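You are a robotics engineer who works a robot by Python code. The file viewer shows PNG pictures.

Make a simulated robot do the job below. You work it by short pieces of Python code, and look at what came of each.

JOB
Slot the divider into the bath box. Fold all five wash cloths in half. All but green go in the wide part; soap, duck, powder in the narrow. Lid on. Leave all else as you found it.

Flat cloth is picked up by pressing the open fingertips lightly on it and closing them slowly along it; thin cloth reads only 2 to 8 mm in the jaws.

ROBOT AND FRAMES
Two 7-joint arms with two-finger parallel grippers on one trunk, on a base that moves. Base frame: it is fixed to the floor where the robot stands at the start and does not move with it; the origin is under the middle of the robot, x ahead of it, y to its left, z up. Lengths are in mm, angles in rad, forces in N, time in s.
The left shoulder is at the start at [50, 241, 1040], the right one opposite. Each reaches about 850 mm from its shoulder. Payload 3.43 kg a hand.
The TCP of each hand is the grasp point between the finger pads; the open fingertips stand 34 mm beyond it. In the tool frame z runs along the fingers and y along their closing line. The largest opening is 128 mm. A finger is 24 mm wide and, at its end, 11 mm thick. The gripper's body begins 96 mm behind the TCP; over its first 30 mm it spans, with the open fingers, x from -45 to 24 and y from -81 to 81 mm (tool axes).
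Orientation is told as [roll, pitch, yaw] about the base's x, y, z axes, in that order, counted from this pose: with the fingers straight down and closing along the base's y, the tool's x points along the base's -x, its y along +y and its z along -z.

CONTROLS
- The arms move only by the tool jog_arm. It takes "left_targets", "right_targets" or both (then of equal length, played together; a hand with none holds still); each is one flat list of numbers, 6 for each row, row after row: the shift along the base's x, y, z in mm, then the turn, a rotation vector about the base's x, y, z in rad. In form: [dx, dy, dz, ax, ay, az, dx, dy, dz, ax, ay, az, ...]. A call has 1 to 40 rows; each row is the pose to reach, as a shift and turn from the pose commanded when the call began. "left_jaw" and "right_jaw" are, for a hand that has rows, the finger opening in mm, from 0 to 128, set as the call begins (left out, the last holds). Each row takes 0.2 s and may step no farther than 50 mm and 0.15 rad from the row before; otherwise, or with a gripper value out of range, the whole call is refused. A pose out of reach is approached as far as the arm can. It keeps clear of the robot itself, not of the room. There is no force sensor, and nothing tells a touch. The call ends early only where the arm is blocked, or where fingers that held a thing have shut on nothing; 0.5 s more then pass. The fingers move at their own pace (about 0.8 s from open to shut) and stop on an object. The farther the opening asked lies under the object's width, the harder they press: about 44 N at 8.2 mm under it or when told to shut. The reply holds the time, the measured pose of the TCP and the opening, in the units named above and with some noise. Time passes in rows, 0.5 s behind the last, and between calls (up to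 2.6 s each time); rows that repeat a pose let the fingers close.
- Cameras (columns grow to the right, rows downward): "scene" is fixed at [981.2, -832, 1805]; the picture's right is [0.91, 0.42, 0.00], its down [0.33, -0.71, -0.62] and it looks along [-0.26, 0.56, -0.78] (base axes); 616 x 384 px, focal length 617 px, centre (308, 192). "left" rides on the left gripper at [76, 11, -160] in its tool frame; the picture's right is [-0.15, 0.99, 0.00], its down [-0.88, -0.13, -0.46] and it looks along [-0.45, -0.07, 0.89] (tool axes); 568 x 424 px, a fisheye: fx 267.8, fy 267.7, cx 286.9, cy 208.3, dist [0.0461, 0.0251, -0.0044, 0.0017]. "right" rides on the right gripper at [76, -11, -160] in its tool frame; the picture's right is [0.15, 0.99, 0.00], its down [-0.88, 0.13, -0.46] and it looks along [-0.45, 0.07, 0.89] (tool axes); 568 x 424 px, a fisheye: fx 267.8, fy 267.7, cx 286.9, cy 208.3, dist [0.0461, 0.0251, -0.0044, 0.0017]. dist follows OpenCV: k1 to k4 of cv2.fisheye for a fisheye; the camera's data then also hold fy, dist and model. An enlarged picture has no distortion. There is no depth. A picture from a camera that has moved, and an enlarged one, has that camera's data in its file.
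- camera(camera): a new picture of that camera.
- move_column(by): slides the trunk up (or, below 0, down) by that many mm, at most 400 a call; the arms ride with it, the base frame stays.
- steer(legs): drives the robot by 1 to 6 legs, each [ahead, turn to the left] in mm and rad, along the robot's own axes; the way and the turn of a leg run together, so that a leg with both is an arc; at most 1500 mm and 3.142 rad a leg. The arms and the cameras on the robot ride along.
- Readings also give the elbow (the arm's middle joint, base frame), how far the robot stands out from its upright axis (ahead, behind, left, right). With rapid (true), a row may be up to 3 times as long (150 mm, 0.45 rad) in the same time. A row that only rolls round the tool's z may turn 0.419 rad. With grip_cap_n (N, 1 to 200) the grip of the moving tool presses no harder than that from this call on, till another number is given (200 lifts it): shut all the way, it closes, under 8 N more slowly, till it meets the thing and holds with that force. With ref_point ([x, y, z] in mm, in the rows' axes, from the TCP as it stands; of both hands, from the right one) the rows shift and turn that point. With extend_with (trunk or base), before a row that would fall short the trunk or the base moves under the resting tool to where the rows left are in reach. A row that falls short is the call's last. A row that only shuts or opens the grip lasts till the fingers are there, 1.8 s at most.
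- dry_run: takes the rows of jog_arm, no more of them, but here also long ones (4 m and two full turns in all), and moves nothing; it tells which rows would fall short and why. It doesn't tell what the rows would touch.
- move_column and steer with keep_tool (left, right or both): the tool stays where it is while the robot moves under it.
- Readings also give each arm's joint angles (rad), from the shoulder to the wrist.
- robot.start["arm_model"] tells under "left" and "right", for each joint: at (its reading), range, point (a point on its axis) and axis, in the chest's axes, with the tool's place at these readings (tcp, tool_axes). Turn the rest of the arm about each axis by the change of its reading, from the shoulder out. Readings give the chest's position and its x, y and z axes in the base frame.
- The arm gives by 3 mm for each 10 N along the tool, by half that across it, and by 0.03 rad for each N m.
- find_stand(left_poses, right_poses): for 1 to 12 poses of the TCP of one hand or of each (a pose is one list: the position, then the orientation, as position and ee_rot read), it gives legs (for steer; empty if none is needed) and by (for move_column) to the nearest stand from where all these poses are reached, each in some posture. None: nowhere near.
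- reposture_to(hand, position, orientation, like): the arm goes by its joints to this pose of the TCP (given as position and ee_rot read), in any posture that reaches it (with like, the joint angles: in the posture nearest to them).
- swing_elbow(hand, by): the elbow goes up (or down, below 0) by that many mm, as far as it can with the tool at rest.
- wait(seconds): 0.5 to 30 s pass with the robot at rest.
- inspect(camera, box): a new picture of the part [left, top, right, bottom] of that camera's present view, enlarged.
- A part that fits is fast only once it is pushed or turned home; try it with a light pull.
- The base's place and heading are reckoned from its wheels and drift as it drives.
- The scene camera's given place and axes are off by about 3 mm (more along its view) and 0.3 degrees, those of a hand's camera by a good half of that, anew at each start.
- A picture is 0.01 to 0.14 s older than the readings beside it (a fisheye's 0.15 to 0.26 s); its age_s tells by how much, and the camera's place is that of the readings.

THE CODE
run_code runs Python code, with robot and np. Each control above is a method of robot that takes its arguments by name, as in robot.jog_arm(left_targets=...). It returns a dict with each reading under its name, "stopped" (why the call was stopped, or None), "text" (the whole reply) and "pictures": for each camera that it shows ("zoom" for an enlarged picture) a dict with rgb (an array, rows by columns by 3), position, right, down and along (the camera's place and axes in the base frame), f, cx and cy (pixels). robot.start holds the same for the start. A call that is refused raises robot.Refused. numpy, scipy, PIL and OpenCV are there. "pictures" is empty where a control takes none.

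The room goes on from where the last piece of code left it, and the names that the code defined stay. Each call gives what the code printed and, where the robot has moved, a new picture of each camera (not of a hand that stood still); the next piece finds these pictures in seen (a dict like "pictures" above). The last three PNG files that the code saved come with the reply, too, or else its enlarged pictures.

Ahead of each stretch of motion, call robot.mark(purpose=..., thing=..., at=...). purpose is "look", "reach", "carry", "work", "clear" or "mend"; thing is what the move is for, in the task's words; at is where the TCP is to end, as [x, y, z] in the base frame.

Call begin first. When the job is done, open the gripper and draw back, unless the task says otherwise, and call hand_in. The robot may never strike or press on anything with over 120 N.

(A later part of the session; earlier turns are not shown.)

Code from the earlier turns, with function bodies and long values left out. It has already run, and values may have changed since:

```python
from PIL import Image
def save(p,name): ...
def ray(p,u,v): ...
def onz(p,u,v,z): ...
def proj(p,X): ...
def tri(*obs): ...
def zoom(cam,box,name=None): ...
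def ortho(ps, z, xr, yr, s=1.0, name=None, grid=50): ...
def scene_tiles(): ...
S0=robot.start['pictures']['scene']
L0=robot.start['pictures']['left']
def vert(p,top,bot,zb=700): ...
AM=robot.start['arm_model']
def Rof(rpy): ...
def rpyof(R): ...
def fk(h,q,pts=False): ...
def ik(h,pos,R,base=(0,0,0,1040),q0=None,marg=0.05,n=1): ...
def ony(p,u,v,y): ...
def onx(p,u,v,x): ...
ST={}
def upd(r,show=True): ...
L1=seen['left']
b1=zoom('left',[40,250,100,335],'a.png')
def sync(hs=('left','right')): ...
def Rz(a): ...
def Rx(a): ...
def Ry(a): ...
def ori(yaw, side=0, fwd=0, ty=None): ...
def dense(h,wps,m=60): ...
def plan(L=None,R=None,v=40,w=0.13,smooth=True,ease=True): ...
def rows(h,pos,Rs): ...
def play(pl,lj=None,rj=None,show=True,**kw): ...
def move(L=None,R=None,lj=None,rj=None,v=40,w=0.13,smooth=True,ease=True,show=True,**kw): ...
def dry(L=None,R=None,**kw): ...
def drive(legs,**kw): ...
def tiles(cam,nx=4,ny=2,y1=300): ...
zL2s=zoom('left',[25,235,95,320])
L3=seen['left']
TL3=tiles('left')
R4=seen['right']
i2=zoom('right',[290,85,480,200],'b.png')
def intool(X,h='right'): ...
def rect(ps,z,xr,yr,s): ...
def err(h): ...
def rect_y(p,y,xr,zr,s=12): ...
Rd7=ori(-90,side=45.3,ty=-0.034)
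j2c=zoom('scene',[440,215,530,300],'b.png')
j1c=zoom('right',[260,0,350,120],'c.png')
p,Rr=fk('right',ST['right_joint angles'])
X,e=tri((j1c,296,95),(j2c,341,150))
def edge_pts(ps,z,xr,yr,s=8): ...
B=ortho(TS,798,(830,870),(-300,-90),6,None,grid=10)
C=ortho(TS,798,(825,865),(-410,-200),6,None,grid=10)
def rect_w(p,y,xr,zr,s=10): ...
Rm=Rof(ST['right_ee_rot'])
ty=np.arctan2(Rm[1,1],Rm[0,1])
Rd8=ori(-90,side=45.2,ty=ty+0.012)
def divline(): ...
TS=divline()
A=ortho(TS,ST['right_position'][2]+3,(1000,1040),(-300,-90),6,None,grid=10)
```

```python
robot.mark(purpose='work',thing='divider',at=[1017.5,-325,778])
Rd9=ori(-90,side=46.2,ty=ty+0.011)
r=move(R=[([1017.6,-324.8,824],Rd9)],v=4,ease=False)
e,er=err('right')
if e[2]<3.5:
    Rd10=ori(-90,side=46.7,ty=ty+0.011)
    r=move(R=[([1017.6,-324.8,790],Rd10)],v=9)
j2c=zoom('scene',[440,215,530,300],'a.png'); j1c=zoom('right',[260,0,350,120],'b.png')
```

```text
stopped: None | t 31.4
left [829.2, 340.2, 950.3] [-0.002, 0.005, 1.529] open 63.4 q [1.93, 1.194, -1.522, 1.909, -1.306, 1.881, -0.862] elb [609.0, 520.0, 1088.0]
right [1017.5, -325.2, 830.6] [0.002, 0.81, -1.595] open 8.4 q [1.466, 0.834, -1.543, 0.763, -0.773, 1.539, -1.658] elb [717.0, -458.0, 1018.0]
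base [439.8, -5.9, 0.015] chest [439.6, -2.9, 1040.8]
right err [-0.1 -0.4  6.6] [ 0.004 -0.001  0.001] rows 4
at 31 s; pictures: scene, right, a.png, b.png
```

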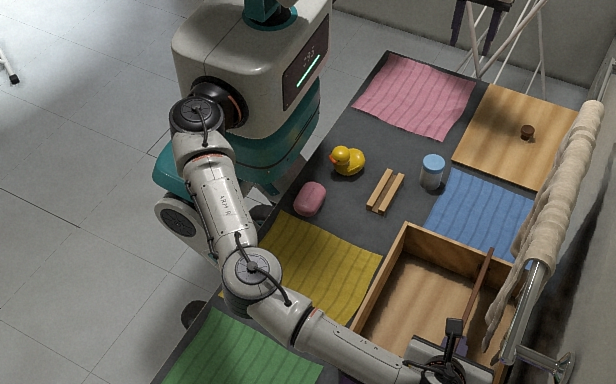

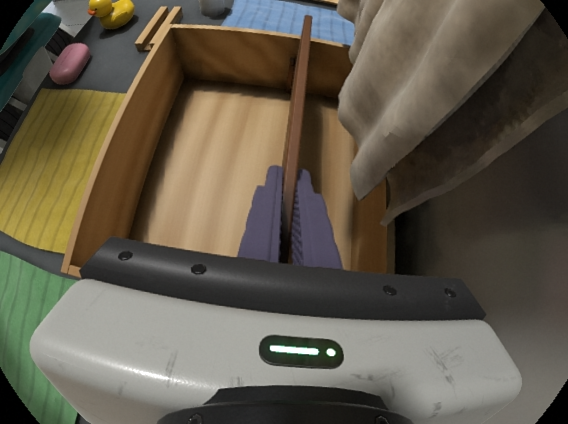

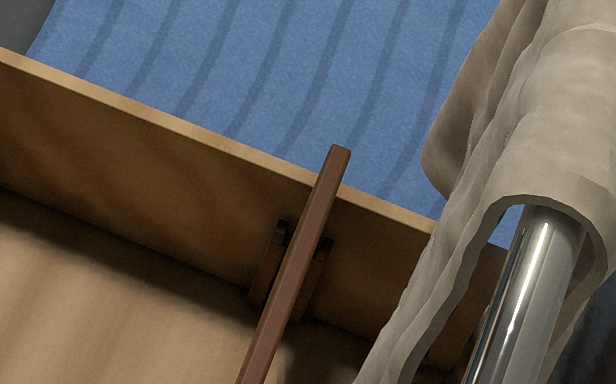

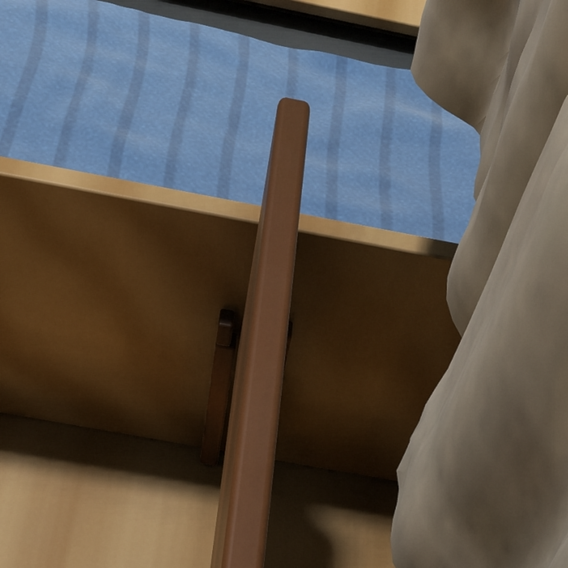

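```python
robot.mark(purpose='look',thing='divider',at=[905,-125,870])
Lw=[([860,120,940],ori(90,side=-20)),([905,-120,875],ori(90,side=-42))]
Rw=[([1017.6,-324.8,829.5],Rd9),([1017.6,-324.8,829.5],Rd9)]
pl=dry(Lw,Rw)
r=play(pl)
Lv=robot.camera(camera='left')['pictures']['left']
uv=proj(Lv,[[1012.7,-389,760]])[0]; print(uv)
s1=zoom('left',[uv[0]-35,uv[1]-35,uv[0]+35,uv[1]+35]); 
def bright(p,name,g=0.6): Image.fromarray(np.clip(255*(p['rgb']/255.)**g*1.15,0,255).astype(np.uint8)).save(name)
bright(s1,'a.png')
```

```text
13 rows: every row is in reach
stopped: None | t 34.4
left [904.9, -120.2, 875.5] [0.003, 0.733, 1.529] open 63.4 q [1.552, 0.291, -1.506, 1.52, -1.269, 0.962, -0.492] elb [790.0, 311.0, 1034.0]
right [1017.4, -325.1, 830.3] [0.0, 0.808, -1.597] open 8.4 q [1.471, 0.84, -1.543, 0.773, -0.777, 1.538, -1.649] elb [716.0, -459.0, 1017.0]
base [439.8, -5.9, 0.015] chest [440.2, -3.1, 1038.9]
left err [-0.1 -0.2  0.5] [0.    0.002 0.   ] rows 13
right err [-0.2 -0.3  0.8] [ 0.002 -0.     0.   ] rows 13
[198.408  68.742]
at 34 s; pictures: scene, left, a.png
```

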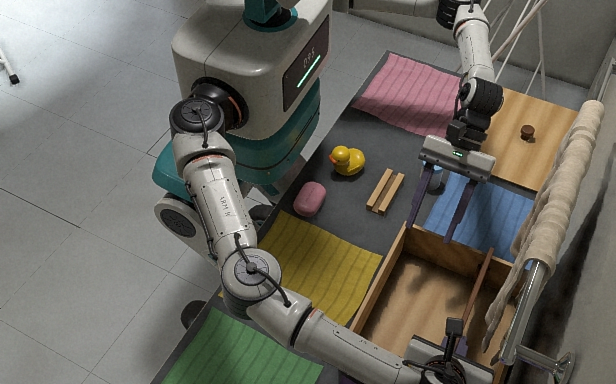

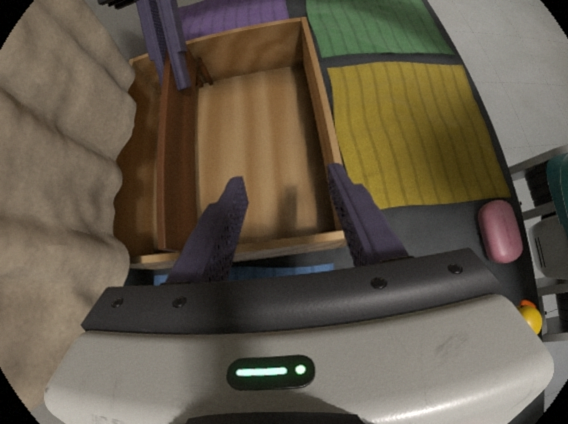

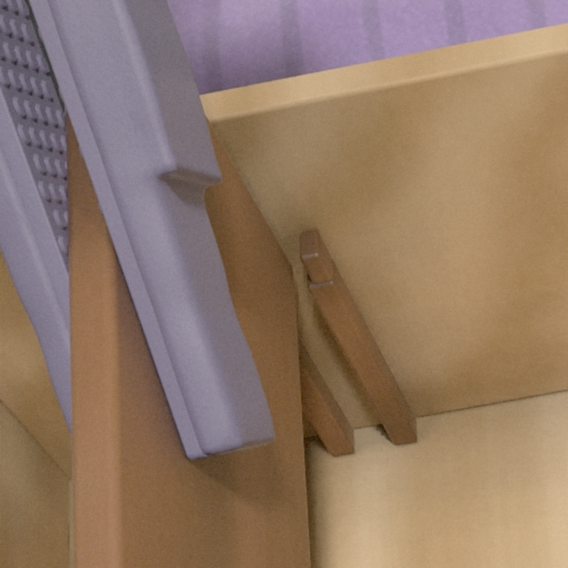

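```python
s2=zoom('left',[186,52,220,96]); bright(s2,'a.png')
for n,uv in dict(step_front_in=(308,286),step_front_out=(332,281),cap_top_front=(310,255),cap_top_back=(308,230),foot_in=(393,444),foot_out=(417,441),foot2_in=(354,452),foot2_out=(330,455)).items():
    print(n,ony(s1,*uv,-386).round(1),ony(s1,*uv,-392.5).round(1))
for uv in [(292,268),(296,300),(300,350),(304,440),(310,560)]: print('near bottom edge',[onz(s1,*uv,z).round(1) for z in (758,761)])
print('corner',[ony(s1,292,268,y).round(1) for y in (-388,-390,-392)])
for uv in [(215,135),(250,195),(285,255)]: print('end edge',ony(s1,*uv,-390).round(1))
for uv in [(118,300),(121,560)]: print('near top',onz(s1,*uv,836).round(1))
Image.fromarray(rect_y(s1,-386,(990,1040),(700,800),8)).save('b.png')
```

```text
step_front_in [1008.2 -386.   771.4] [1010.5 -392.5  765.7]
step_front_out [1002.3 -386.   771.4] [1004.5 -392.5  765.7]
cap_top_front [1004.2 -386.   779. ] [1006.4 -392.5  773.5]
cap_top_back [1001.8 -386.   785.1] [1003.9 -392.5  779.8]
foot_in [1008.5 -386.   720.2] [1010.8 -392.5  713.5]
foot_out [1002.  -386.   719.5] [1004.2 -392.5  712.9]
foot2_in [1019.4 -386.   720.2] [1022.  -392.5  713.5]
foot2_out [1025.9 -386.   720.8] [1028.6 -392.5  714.1]
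near bottom edge [array([1017.5, -408.1,  758. ]), array([1016.2, -404.6,  761. ])]
near bottom edge [array([1017. , -397.9,  758. ]), array([1015.7, -394.5,  761. ])]
near bottom edge [array([1016.8, -382.4,  758. ]), array([1015.5, -379.2,  761. ])]
near bottom edge [array([1017.2, -355.6,  758. ]), array([1016. , -352.6,  761. ])]
near bottom edge [array([1017.6, -321.3,  758. ]), array([1016.4, -318.7,  761. ])]
corner [array([1010.3, -388. ,  775.1]), array([1011. , -390. ,  773.4]), array([1011.7, -392. ,  771.7])]
end edge [1011.8 -390.   807.4]
end edge [1011.4 -390.   792.8]
end edge [1011. -390.  777.]
near top [1017.8 -317.3  836. ]
near top [1018.5 -260.7  836. ]
at 34 s; pictures: a.png, b.png
```

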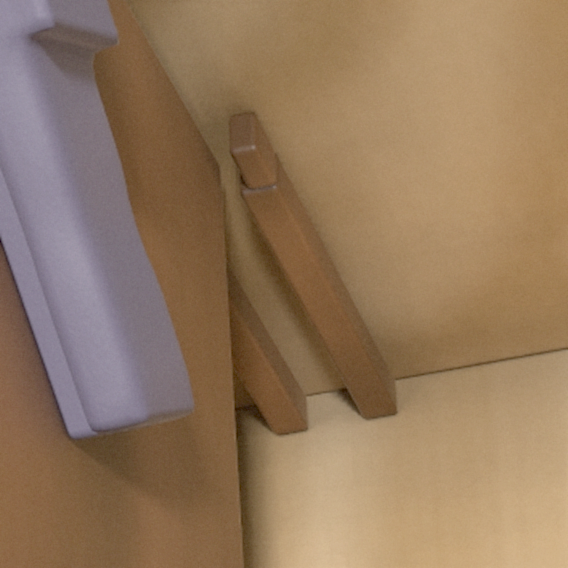

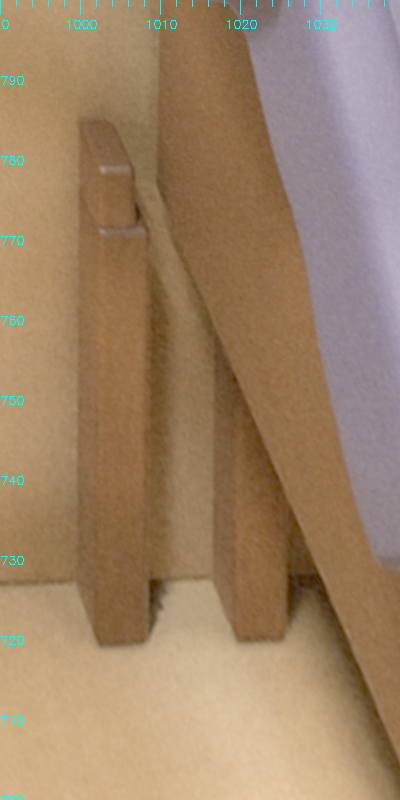

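```python
robot.mark(purpose='mend',thing='divider',at=[1016,-325,835])
Rd11=ori(-90,side=45.2,ty=ty+0.005)
r=move(R=[([1017.4,-324.8,835],ori(-90,side=45.2,ty=ty+0.011)),([1015.8,-324.8,835.5],Rd11)],v=[4,1],smooth=False,ease=False)
s1=zoom('left',[163,34,233,104])
TS=divline()
Image.fromarray(rect_y(s1,-386,(990,1040),(740,800),12)).save('a.png')
n2=zoom('right',[275,20,320,80],'b.png')
A=ortho(TS,ST['right_position'][2]+3,(1000,1040),(-300,-90),6,None,grid=10); Image.fromarray(A).save('c.png')
```

```text
stopped: None | t 35.5
left [905.2, -119.9, 875.2] [0.0, 0.733, 1.527] open 63.4 q [1.552, 0.295, -1.508, 1.524, -1.271, 0.96, -0.49] elb [790.0, 312.0, 1034.0]
right [1015.9, -324.4, 834.8] [-0.002, 0.784, -1.607] open 8.4 q [1.491, 0.859, -1.55, 0.826, -0.798, 1.518, -1.609] elb [712.0, -464.0, 1022.0]
base [439.8, -5.9, 0.015] chest [440.5, -3.3, 1038.8]
right err [ 0.1  0.4 -0.7] [-0.005  0.002 -0.002] rows 4
at 35 s; pictures: scene, right, a.png, b.png, c.png
```

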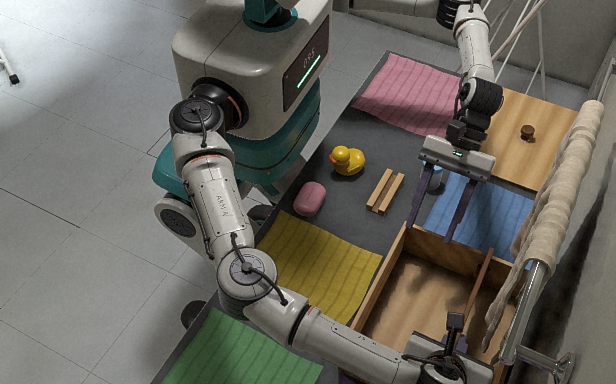

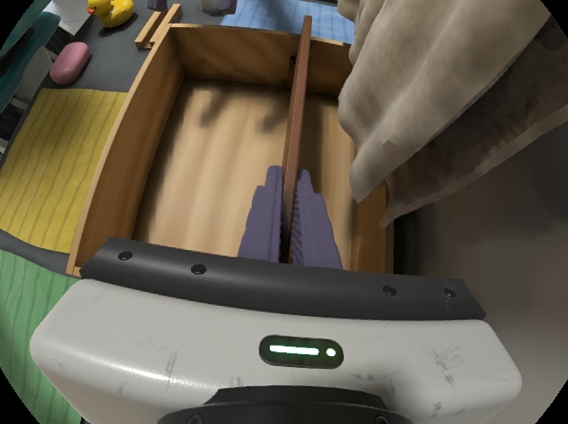

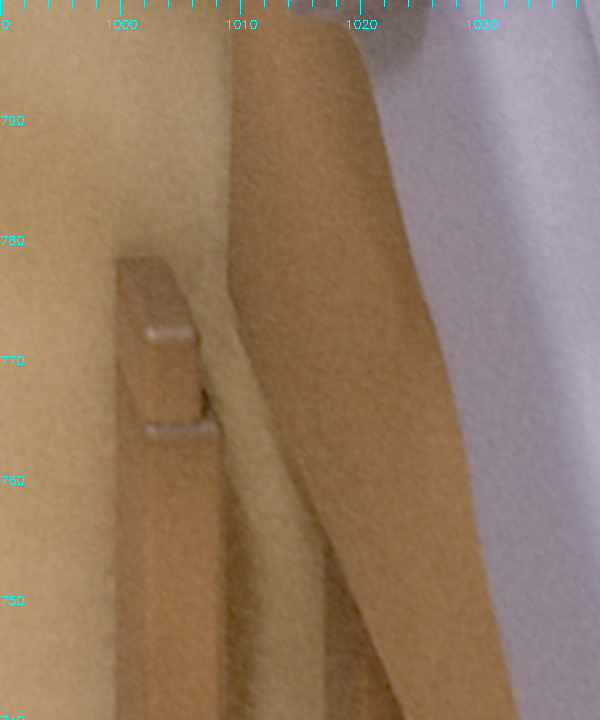

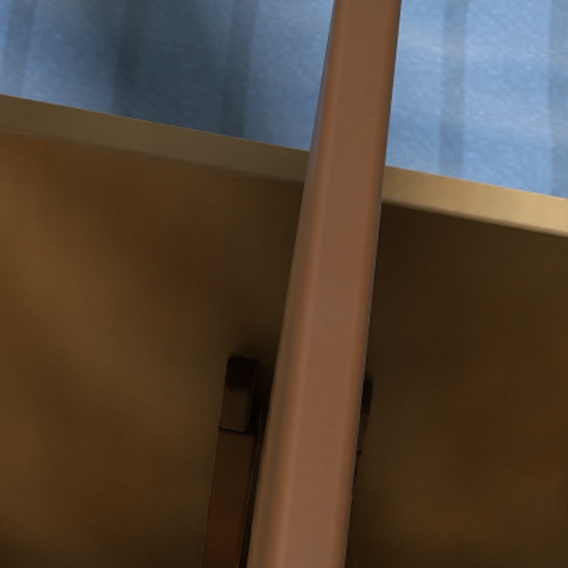

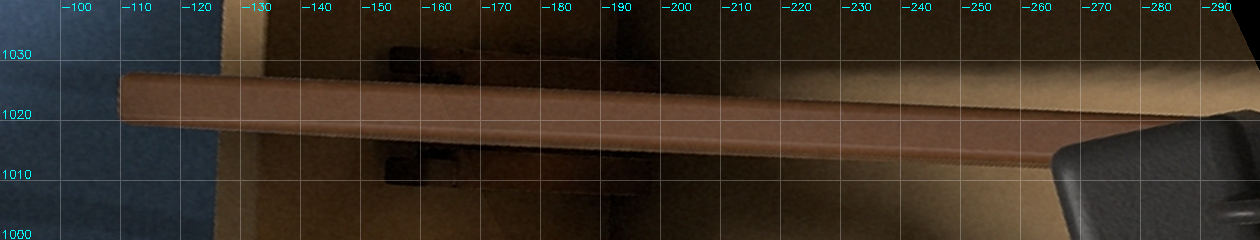

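```python
s1=zoom('left',[163,34,233,104]); print(s1['age_s'])
Image.fromarray(rect_y(s1,-386,(990,1040),(740,800),12)).save('a.png')
n2=zoom('right',[275,20,320,80]); bright(n2,'b.png')
```

```text
0.235
at 35 s; pictures: a.png, b.png
```

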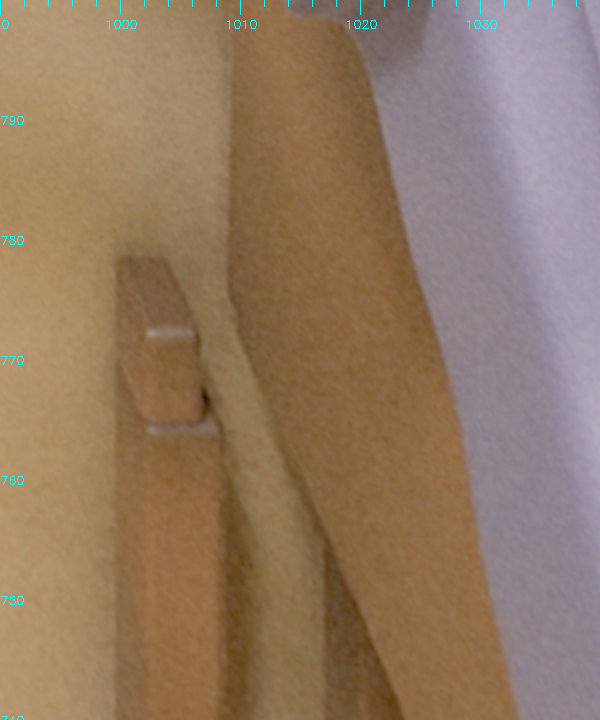

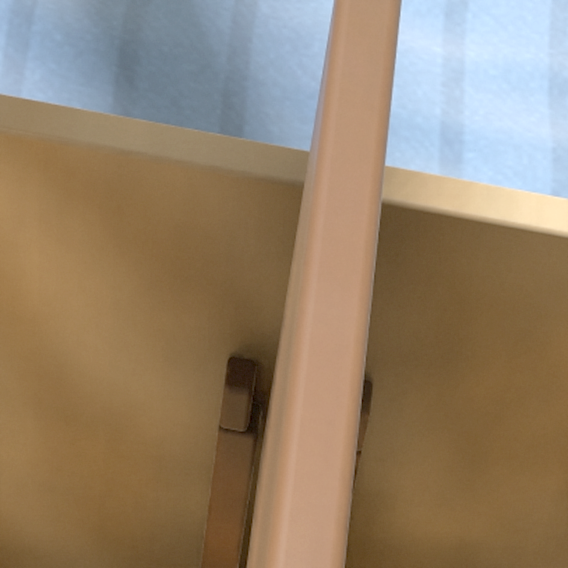

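```python
robot.mark(purpose='work',thing='divider',at=[1015,-325,778])
Rd12=ori(-90,side=45.5,ty=ty+0.001)
r=move(R=[([1014.6,-324.8,835],Rd12),([1014.6,-324.8,834],Rd12),([1014.7,-324.8,825],ori(-90,side=46,ty=ty+0.001))],v=[1,1,3],smooth=False,ease=False)
e,er=err('right')
if e[2]<3.5:
    Rd10=ori(-90,side=46.7,ty=ty+0.001)
    r=move(R=[([1014.8,-324.8,790],Rd10)],v=9)
s1=zoom('left',[163,34,233,104])
Image.fromarray(rect_y(s1,-386,(990,1040),(700,800),8)).save('a.png')
n2=zoom('right',[275,20,320,80]); bright(n2,'b.png')
```

```text
stopped: None | t 36.8
left [904.5, -119.5, 875.6] [0.0, 0.733, 1.527] open 63.4 q [1.546, 0.295, -1.511, 1.524, -1.276, 0.955, -0.492] elb [790.0, 312.0, 1036.0]
right [1015.1, -325.2, 830.3] [0.004, 0.806, -1.604] open 8.4 q [1.463, 0.857, -1.543, 0.806, -0.775, 1.513, -1.641] elb [711.0, -463.0, 1019.0]
base [439.8, -5.9, 0.015] chest [439.7, -2.8, 1042.2]
right err [ 0.4 -0.4  5.3] [ 0.003 -0.003  0.001] rows 6
at 37 s; pictures: scene, right, a.png, b.png
```

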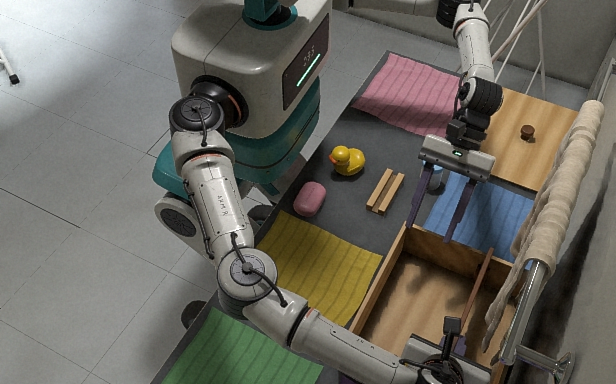

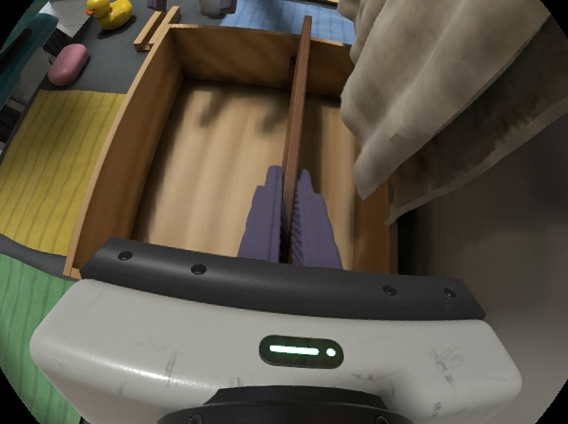

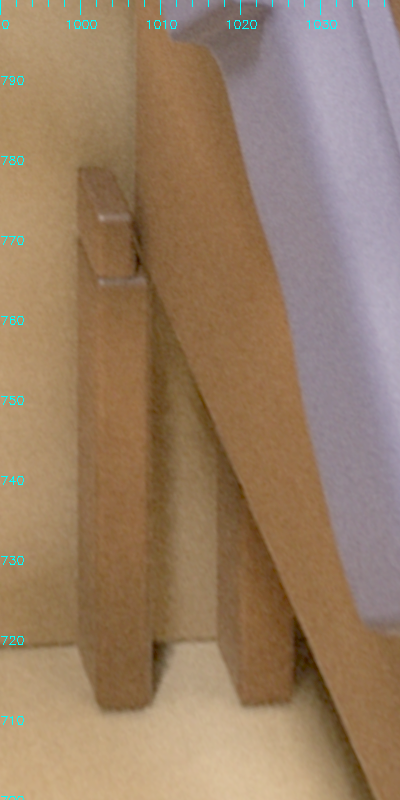

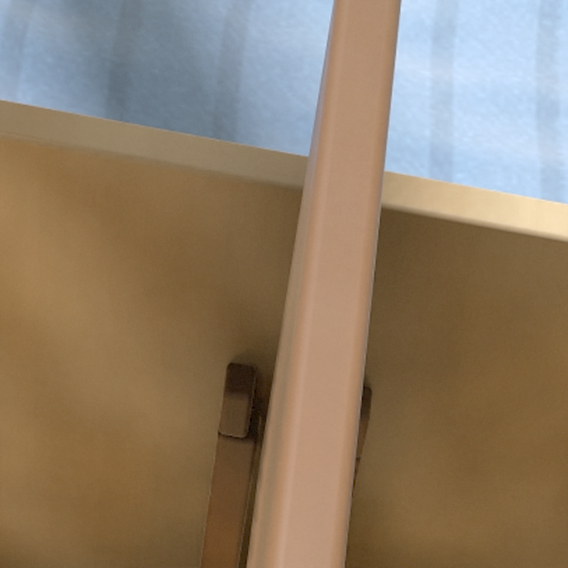

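```python
Rd13=ori(-90,side=45.7,ty=ty+0.005)
r=move(R=[([1015,-324.8,835],Rd13),([1016.1,-324.8,835],Rd13),([1016.1,-324.8,831],Rd13)],v=[6,0.6,2],smooth=False,ease=False)
```

```text
stopped: None | t 38.4
left [904.9, -119.8, 875.2] [0.0, 0.733, 1.527] open 63.4 q [1.546, 0.295, -1.511, 1.524, -1.274, 0.955, -0.492] elb [790.0, 312.0, 1036.0]
right [1015.8, -325.0, 832.5] [0.0, 0.798, -1.606] open 8.4 q [1.471, 0.855, -1.543, 0.81, -0.787, 1.518, -1.628] elb [712.0, -463.0, 1021.0]
base [439.8, -5.9, 0.015] chest [440.3, -3.1, 1042.1]
right err [-0.3 -0.2  1.5] [ 0.    -0.    -0.003] rows 6
at 38 s; pictures: scene
```

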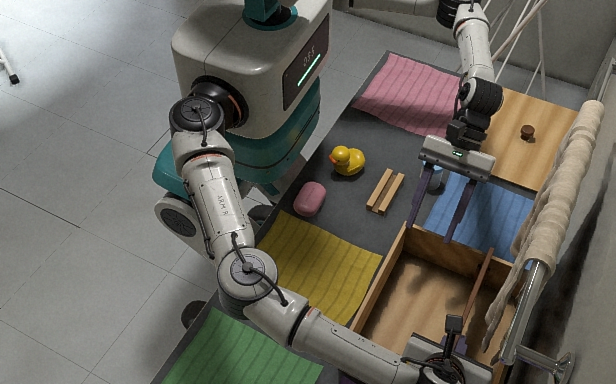

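```python
s1=zoom('left',[180,45,220,90])
Image.fromarray(rect_y(s1,-386,(995,1030),(745,790),16)).save('a.png')
n2=zoom('right',[280,45,305,75]); bright(n2,'b.png',0.5)
```

```text
at 38 s; pictures: a.png, b.png
```

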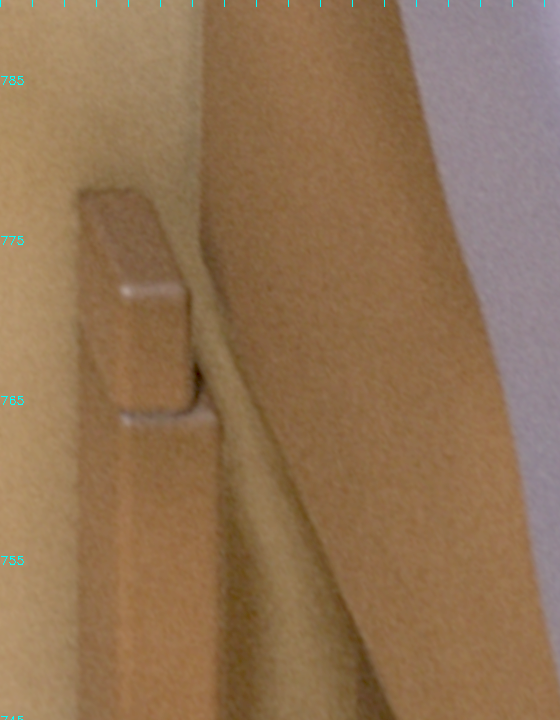

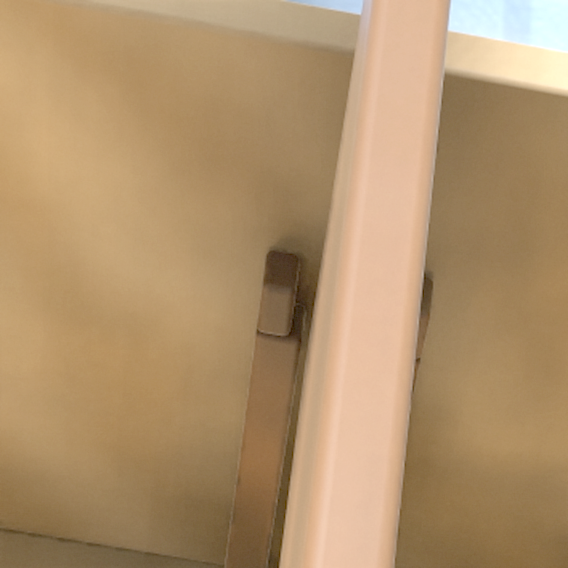

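```python
r=move(R=[([1016.8,-324.8,831],Rd13),([1016.8,-324.8,830.8],Rd13),([1016.8,-324.8,824],ori(-90,side=46,ty=ty+0.005))],v=[1,0.2,2.5],smooth=False,ease=False)
e,er=err('right')
if e[2]<3.5:
    Rd10=ori(-90,side=46.6,ty=ty+0.005)
    r=move(R=[([1016.6,-324.8,790],Rd10)],v=9)
s1=zoom('left',[163,34,233,104])
Image.fromarray(rect_y(s1,-386,(990,1040),(700,800),8)).save('a.png')
n2=zoom('right',[275,20,320,80]); bright(n2,'b.png')
```

```text
stopped: None | t 39.6
left [904.9, -119.9, 875.1] [0.0, 0.733, 1.527] open 63.4 q [1.546, 0.295, -1.511, 1.524, -1.274, 0.955, -0.492] elb [790.0, 312.0, 1036.0]
right [1016.3, -325.4, 826.4] [-0.002, 0.815, -1.606] open 8.4 q [1.452, 0.845, -1.536, 0.782, -0.773, 1.524, -1.653] elb [714.0, -461.0, 1017.0]
base [439.8, -5.9, 0.015] chest [440.2, -3.3, 1042.0]
right err [-0.5 -0.6  2.4] [ 0.012  0.001 -0.001] rows 5
stopped: None | t 40.9
left [904.9, -119.9, 875.2] [0.0, 0.733, 1.527] open 63.4 q [1.546, 0.295, -1.511, 1.524, -1.274, 0.955, -0.492] elb [790.0, 312.0, 1036.0]
right [1016.3, -326.0, 792.0] [0.002, 0.827, -1.604] open 8.4 q [1.379, 0.819, -1.524, 0.726, -0.761, 1.501, -1.723] elb [717.0, -454.0, 1000.0]
base [439.8, -5.9, 0.015] chest [440.2, -3.3, 1042.0]
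right err [-0.3 -1.2  2. ] [ 0.014 -0.002 -0.002] rows 5
at 41 s; pictures: scene, right, a.png, b.png
```

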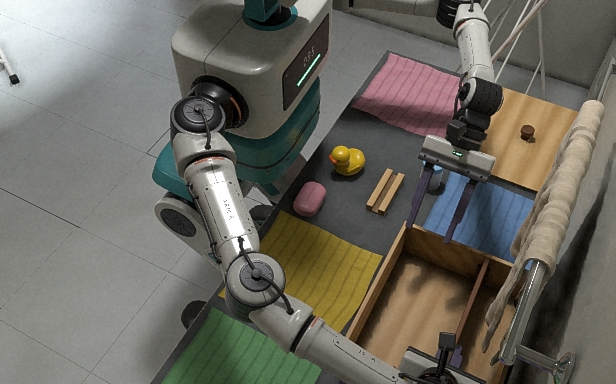

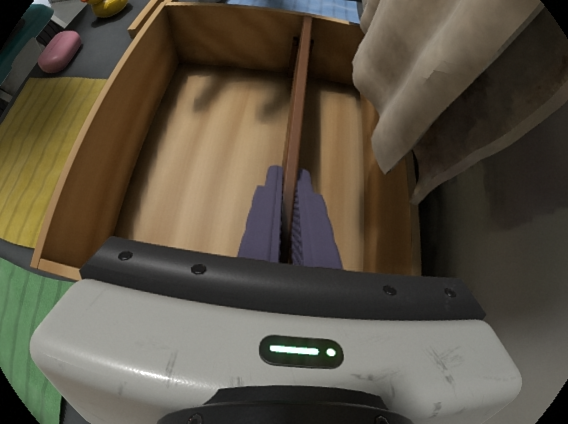

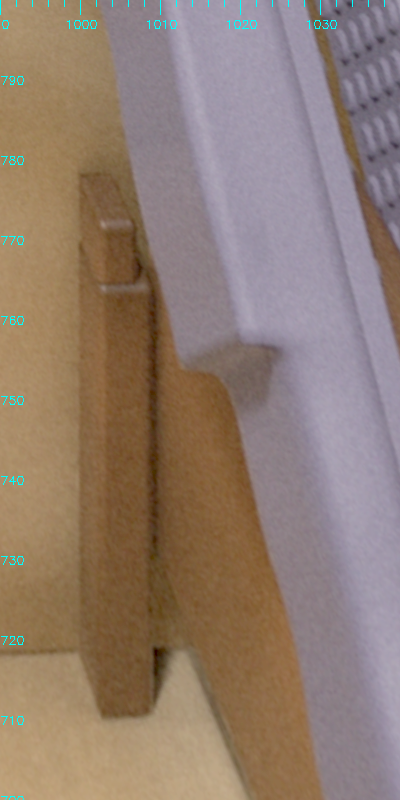

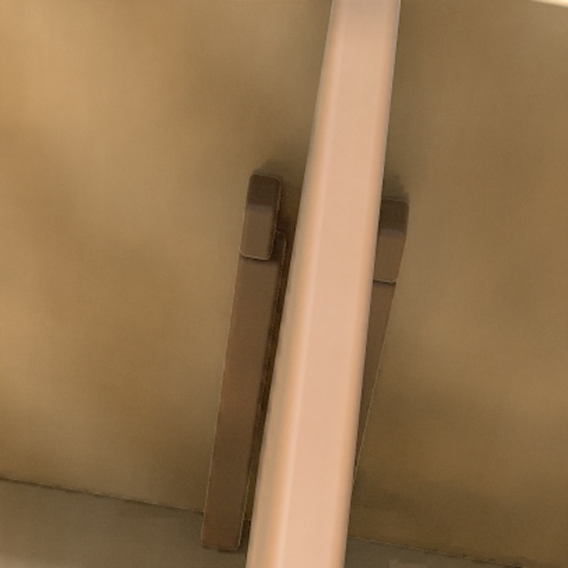

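```python
r=move(R=[([1016.6,-324.8,772.5],ori(-90,side=46.2,ty=ty+0.005))],v=5)
```

```text
stopped: None | t 42.1
left [904.5, -119.8, 875.6] [0.0, 0.733, 1.527] open 63.4 q [1.546, 0.295, -1.511, 1.524, -1.276, 0.955, -0.492] elb [790.0, 312.0, 1036.0]
right [1016.2, -326.2, 778.0] [0.002, 0.831, -1.602] open 8.4 q [1.349, 0.796, -1.517, 0.684, -0.756, 1.499, -1.759] elb [720.0, -450.0, 992.0]
base [439.8, -5.9, 0.015] chest [439.7, -3.1, 1042.1]
right err [-0.4 -1.4  5.5] [ 0.025 -0.002 -0.   ] rows 5
at 42 s; pictures: scene, right
```

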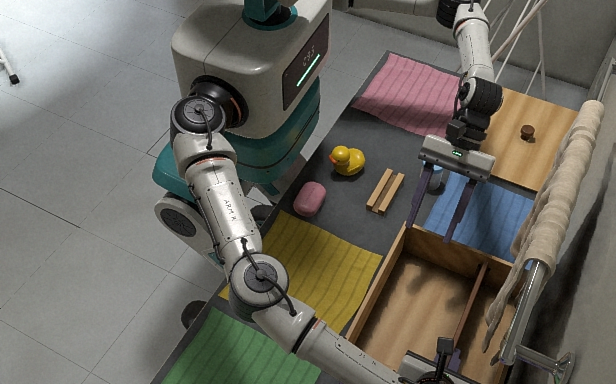

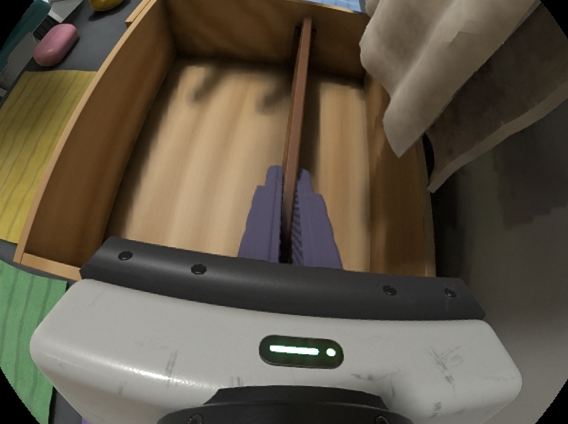

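```python
s1=zoom('left',[170,30,260,200]); bright(s1,'a.png')
j2c=zoom('scene',[440,215,530,300],'b.png'); j1c=zoom('right',[260,0,350,120],'c.png')
```

```text
at 42 s; pictures: a.png, b.png, c.png
```

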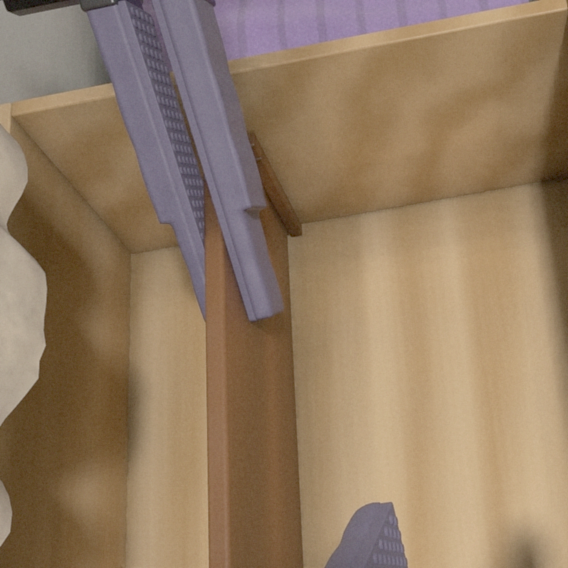

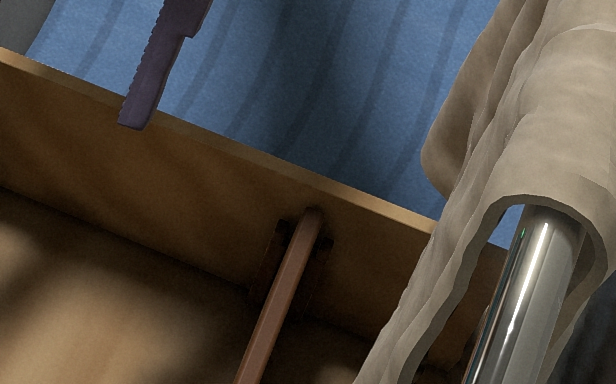

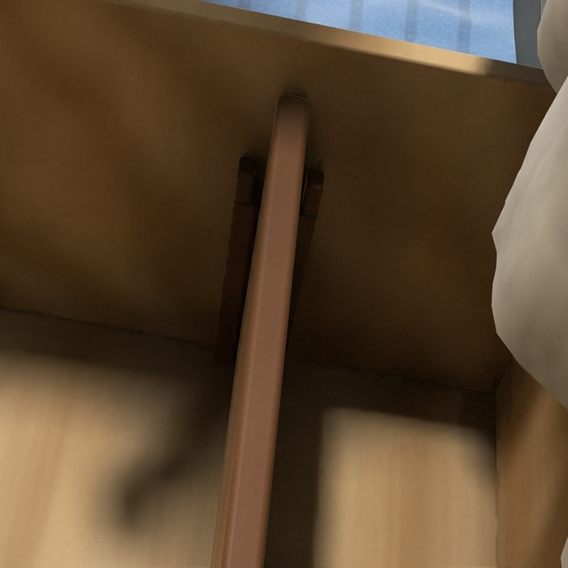

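```python
print('divider left top',tri((j1c,293,97),(j2c,314,208)))
ortho([L3]+TL3,703,(570,900),(210,540),2.4,'a.png',grid=20)
ortho([R4,i2],703,(840,1170),(-110,220),2.4,'b.png',grid=20)
def limmarg(h,q):
    rg=np.array(AM[h]['range']); return np.minimum(q-rg[:,0],rg[:,1]-q)
def test(base,poses,verbose=True):
    worst=0;qs={}
    for h,p,R in poses:
        q,e=ik(h,p,R,base,q0=qs.get(h,None)); qs[h]=q; worst=max(worst,e)
        if verbose: print(h,p,q.round(2),round(e,1))
    return worst
for base in [(400,0,0.5,1040),(400,0,0.7,1040),(350,0,0.6,1040)]:
    print(base)
    test(base,[('left',[722,470,734],ori(90,side=-6)),('left',[800,470,870],ori(90,side=-6)),('left',[620,470,740],ori(90,side=-6)),('right',[714,272,734],ori(-90,side=6)),('right',[800,272,870],ori(-90,side=6)),('right',[615,272,740],ori(-90,side=6))])
```

```text
divider left top (array([1023.3, -105.7,  784.9]), [0.3, 0.3])
(400, 0, 0.5, 1040)
left [722, 470, 734] [ 1.48  0.8  -1.66  1.48 -1.51  1.4  -1.45] 0.0
left [800, 470, 870] [ 1.7   0.53 -1.58  1.09 -1.4   1.67 -1.55] 0.0
left [620, 470, 740] [ 1.5   1.13 -1.7   1.86 -1.55  1.38 -1.39] 0.0
right [714, 272, 734] [ 1.47  0.03 -1.68  1.54 -1.72  1.36  0.5 ] 0.0
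right [800, 272, 870] [ 1.67  0.1  -1.49  1.35 -1.52  1.57  0.23] 0.0
right [615, 272, 740] [ 1.47 -0.13 -1.69  1.65 -1.76  1.4   0.78] 0.0
(400, 0, 0.7, 1040)
left [722, 470, 734] [ 1.48  0.45 -1.65  1.2  -1.5   1.43 -1.57] 0.0
left [800, 470, 870] [ 1.68  0.11 -1.57  0.64 -1.41  1.69 -1.77] 0.0
left [620, 470, 740] [ 1.49  0.8  -1.67  1.65 -1.53  1.41 -1.47] 0.0
right [714, 272, 734] [ 1.41  0.28 -1.62  1.74 -1.8   1.43  0.65] 0.0
right [800, 272, 870] [ 1.62  0.39 -1.43  1.6  -1.56  1.63  0.39] 0.0
right [615, 272, 740] [ 1.4   0.08 -1.63  1.82 -1.84  1.48  0.92] 0.0
(350, 0, 0.6, 1040)
left [722, 470, 734] [ 1.48  0.45 -1.65  1.08 -1.48  1.43 -1.59] 0.0
left [800, 470, 870] [ 1.68 -0.07 -1.59  0.15 -1.43  1.72 -1.98] 0.1
left [620, 470, 740] [ 1.5   0.8  -1.67  1.58 -1.52  1.41 -1.45] 0.0
right [714, 272, 734] [ 1.47  0.21 -1.67  1.55 -1.71  1.36  0.43] 0.0
right [800, 272, 870] [ 1.67  0.27 -1.51  1.34 -1.52  1.58  0.16] 0.0
right [615, 272, 740] [ 1.45  0.08 -1.65  1.7  -1.78  1.42  0.72] 0.0
at 42 s; pictures: a.png, b.png
```

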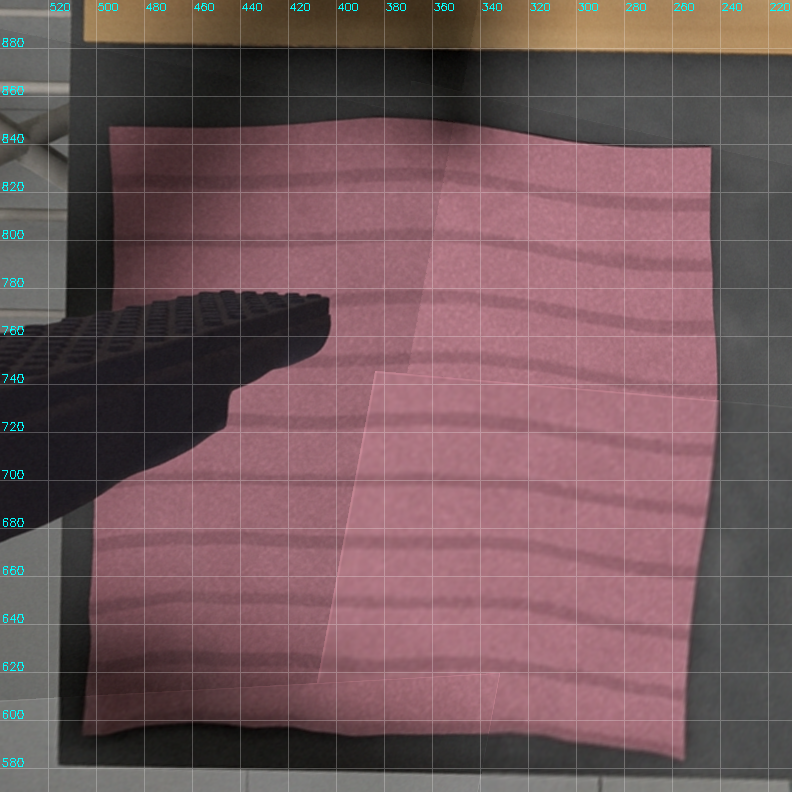

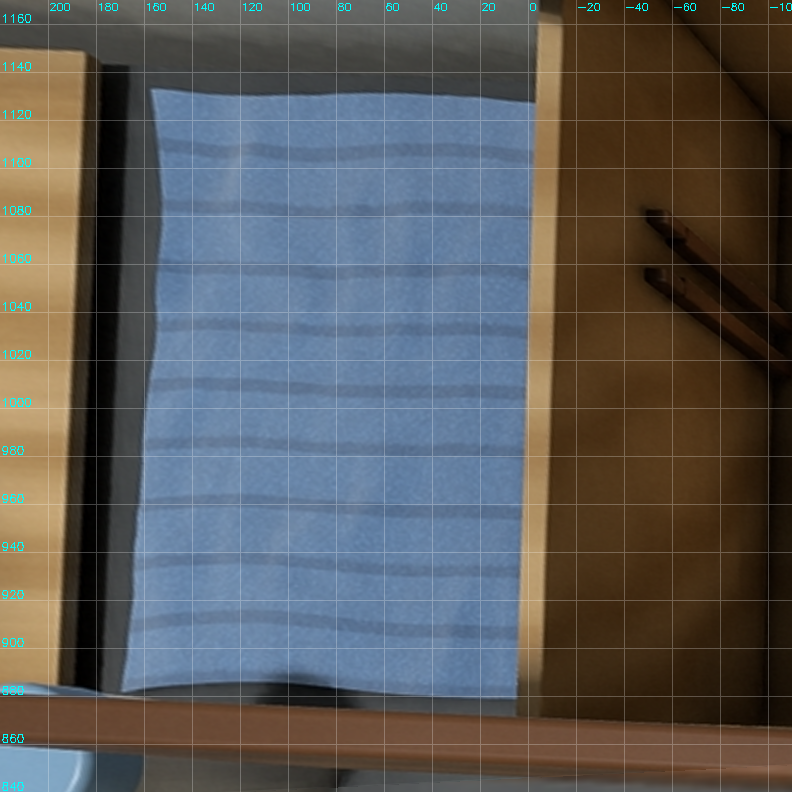

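```python
rk=zoom('scene',[420,0,600,112],'a.png')
def crop(p,box,s,name):
    im=Image.fromarray(p['rgb']).crop(box).resize(((box[2]-box[0])*s,(box[3]-box[1])*s),Image.BICUBIC); im.save(name)
crop(L1,(448,10,568,260),4,'b.png'); crop(L0,(368,100,568,360),4,'c.png')
```

```text
at 42 s; pictures: a.png, b.png, c.png
```

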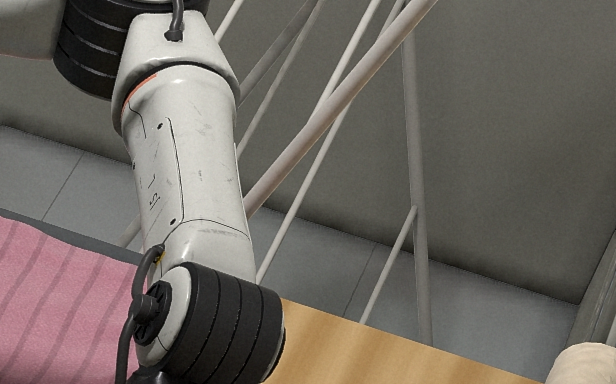

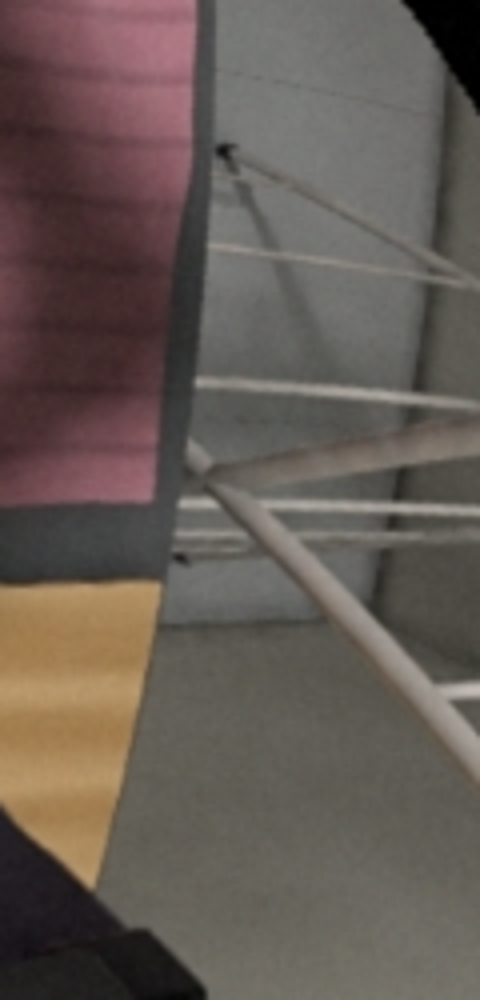

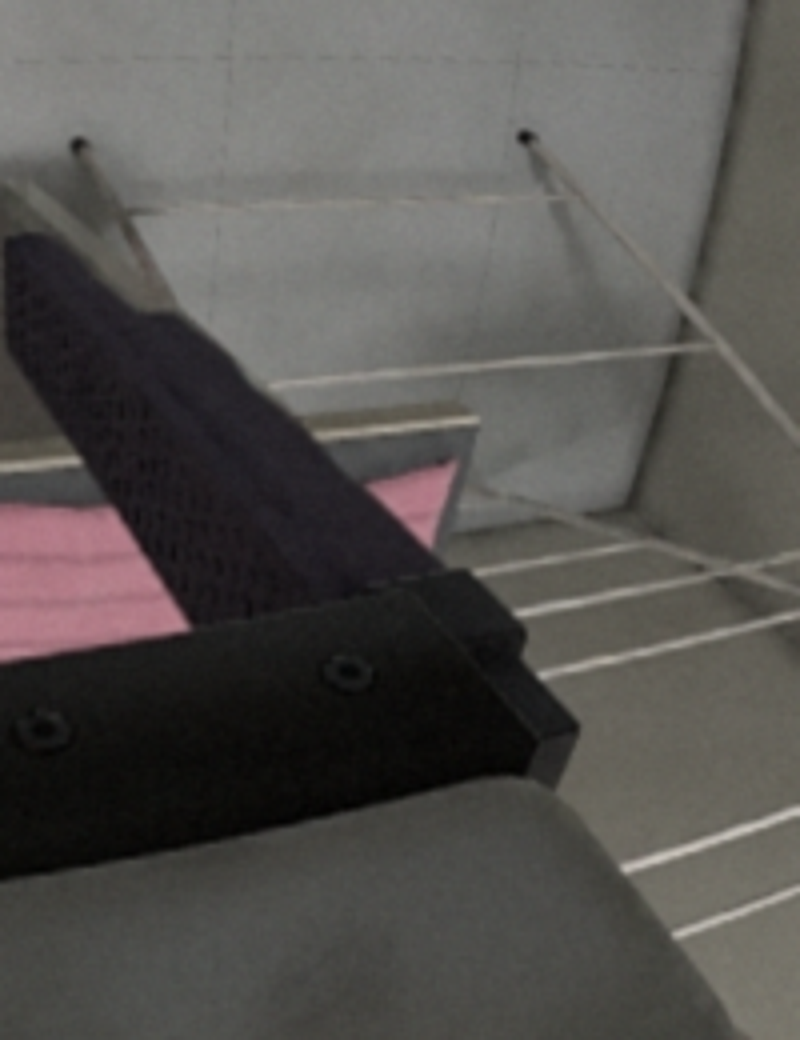

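```python
print('near foot',onz(L0,368+80/4,100+147/4,0),'far foot',onz(L0,368+527/4,100+137/4,0))
print('X cross',tri((L1,448+210/4,10+478/4),(S0,478,77)), tri((L1,448+210/4,10+478/4),(L3,301,231)))
for n,uv in dict(a=(568,10+435/4),b=(568,10+760/4)).items(): print(n,ony(L1,*uv,545).round())
print([ony(S0,*uv,550).round() for uv in [(468,0),(548,0)]])
```

```text
near foot [614.62  559.495   0.   ] far foot [ 640.163 1165.671    0.   ]
X cross (array([851.4, 553.1, 669.8]), [0.7, 0.7]) (array([837.2, 502.5, 726.8]), [0.9, 0.9])
a [801. 545. 821.]
b [910. 545. 853.]
[array([776., 550., 895.]), array([959., 550., 948.])]
at 42 s; pictures: none, as the robot has not moved
```

```python
base=(385,-20,0.85,1040)
qL=np.array([1.5,0.8,-1.6,1.5,-1.5,1.4,-0.5]); qR=np.array([1.5,0.3,-1.6,1.5,-1.6,1.4,1.7])
for h,p,q0 in [('left',[637,378,734],qL),('left',[637,430,870],qL),('left',[637,290,740],qL),('right',[807,370,734],qR),('right',[807,425,870],qR),('right',[807,285,740],qR)]:
    q,e=ik(h,p,ori(180),base,q0=q0); P=fk(h,q,True)[2][3]; print(h,p,q.round(2),round(e,1),'elbow',(Rz(base[2])@P+[base[0],base[1],1040]).round())
robot.mark(purpose='clear',thing='divider',at=[1014,-372,822])
r=move(R=[([1016.3,-325.5,778],None)],rj=24)
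Rw=[([1015,-368,818],None),([975,-385,880],ori(-90,side=35)),([900,-290,905],ori(-140,side=0)),([895,-160,895],ori(-190)),([905,-85,890],ori(-228))]
Lw=[([905,-115,880],None),([885,-40,890],ori(95,side=-28)),([850,60,890],ori(110,side=-8)),([825,100,890],ori(122)),([815,110,890],ori(132))]
pl=plan(Lw,Rw,v=40,w=0.145); print(len(pl['left'][0]))
if len(pl['left'][0])<=40: pl=dry(Lw,Rw,v=40,w=0.145)
```

```text
left [637, 378, 734] [ 1.48  0.4  -1.67  1.6  -1.66  1.44  0.32] 0.0 elbow [ 352.  464. 1011.]
left [637, 430, 870] [ 1.73  0.44 -1.59  1.48 -1.43  1.63  0.14] 0.0 elbow [ 339.  466. 1086.]
left [637, 290, 740] [ 1.47  0.29 -1.66  1.75 -1.69  1.47  0.58] 0.0 elbow [ 384.  449. 1009.]
right [807, 370, 734] [ 1.47  0.15 -1.64  0.98 -1.61  1.45  1.73] 0.0 elbow [ 822.   72. 1008.]
right [807, 425, 870] [ 1.68 -0.19 -1.55  0.37 -1.53  1.67  1.45] 0.0 elbow [ 739.  134. 1074.]
right [807, 285, 740] [ 1.49  0.46 -1.66  1.47 -1.63  1.44  1.92] 0.0 elbow [ 877.   -5. 1015.]
stopped: None | t 43.1
left [905.1, -119.7, 875.1] [0.0, 0.733, 1.527] open 63.4 q [1.546, 0.295, -1.511, 1.524, -1.274, 0.955, -0.492] elb [790.0, 312.0, 1036.0]
right [1016.3, -324.8, 777.5] [-0.005, 0.806, -1.606] open 24.4 q [1.361, 0.805, -1.527, 0.717, -0.777, 1.484, -1.733] elb [719.0, -451.0, 995.0]
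base [439.8, -5.9, 0.015] chest [440.5, -3.1, 1042.0]
right err [ 0.   0.7 -0.5] [-0.     0.003  0.001] rows 1
23
23 rows: every row is in reach
at 43 s; pictures: scene, right
```

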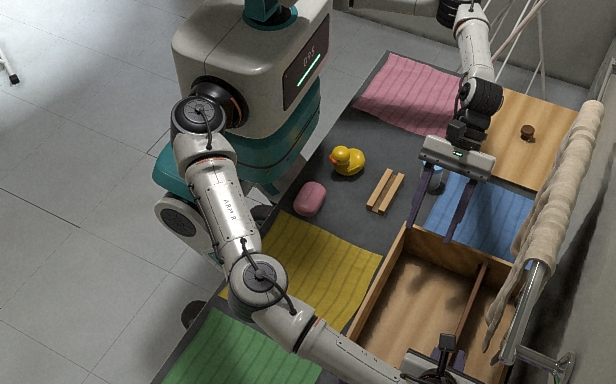

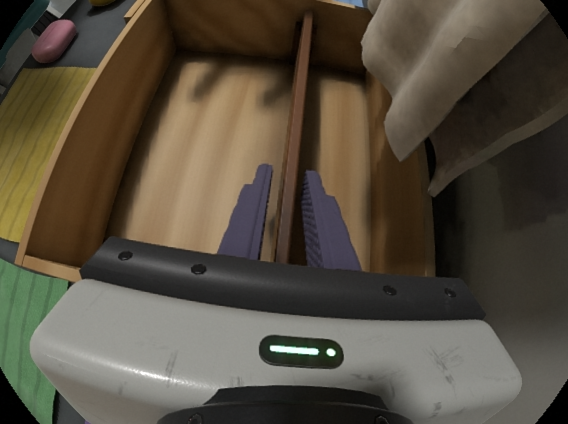

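```python
r=play(pl)
if not r['stopped']:
    robot.mark(purpose='reach',thing='pink wash cloth',at=[807,370,734])
    drive([[-58,0.83]])
```

```text
stopped: None | t 48.1
left [814.4, 109.6, 890.3] [-0.004, -0.002, 2.26] open 63.4 q [1.99, 0.593, -1.749, 2.007, -1.232, 1.487, 0.478] elb [733.0, 398.0, 1145.0]
right [905.0, -84.7, 890.2] [-0.002, 0.0, 2.257] open 24.4 q [1.995, 0.412, -1.857, 1.618, -1.189, 1.452, 2.021] elb [762.0, -348.0, 1154.0]
base [439.8, -5.9, 0.015] chest [440.3, -3.2, 1039.4]
left err [-0.6 -0.4  0.3] [ 0.004 -0.002  0.   ] rows 23
right err [0.  0.3 0.2] [ 0.001 -0.002 -0.003] rows 23
stopped: stopped in leg 1: the robot was blocked (the scanner: something stands in the base's way); the commanded pose is now the measured one | t 51.0
left [801.3, 134.5, 890.2] [-0.004, -0.002, 2.327] open 63.4 q [1.99, 0.593, -1.749, 2.005, -1.232, 1.489, 0.475] elb [700.0, 416.0, 1145.0]
right [904.2, -53.7, 890.0] [-0.003, 0.0, 2.327] open 24.4 q [1.993, 0.414, -1.857, 1.62, -1.19, 1.45, 2.019] elb [779.0, -326.0, 1154.0]
base [434.5, -1.2, 0.073] chest [435.2, -3.4, 1039.4]
at 51 s; pictures: scene, right, left
```

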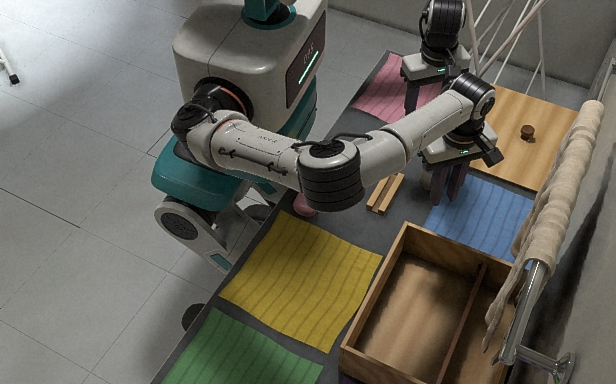

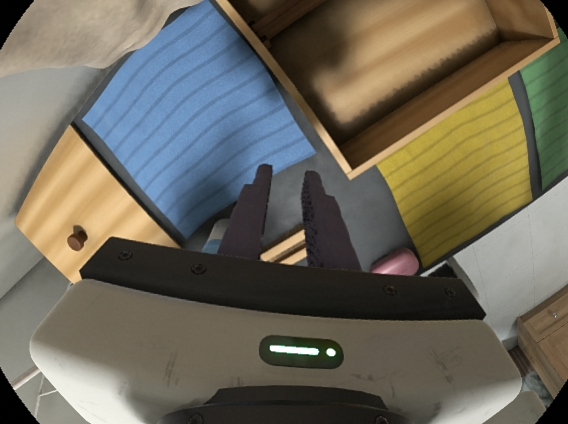

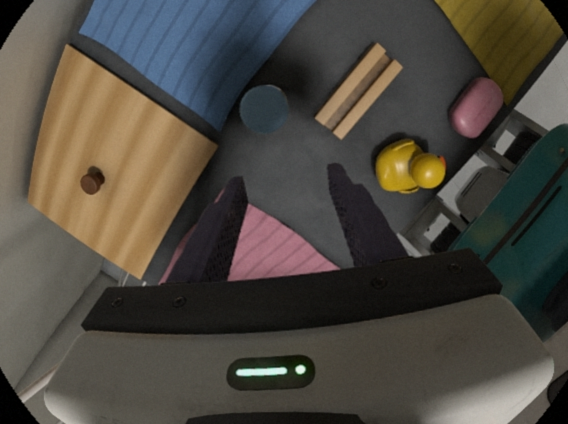

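```python
Rb=seen['right'];Lb=seen['left']
r=drive([[-125,0],[0,0.83],[70,0]])
```

```text
stopped: None | t 55.4
left [496.0, 405.6, 890.1] [-0.004, -0.002, -3.121] open 63.4 q [1.99, 0.593, -1.747, 2.007, -1.232, 1.489, 0.476] elb [219.0, 519.0, 1145.0]
right [704.6, 356.4, 890.1] [-0.003, 0.0, -3.119] open 24.4 q [1.993, 0.414, -1.857, 1.62, -1.19, 1.45, 2.019] elb [823.0, 81.0, 1154.0]
base [350.3, 41.1, 0.912] chest [353.4, 41.5, 1039.4]
at 55 s; pictures: scene, right, left
```

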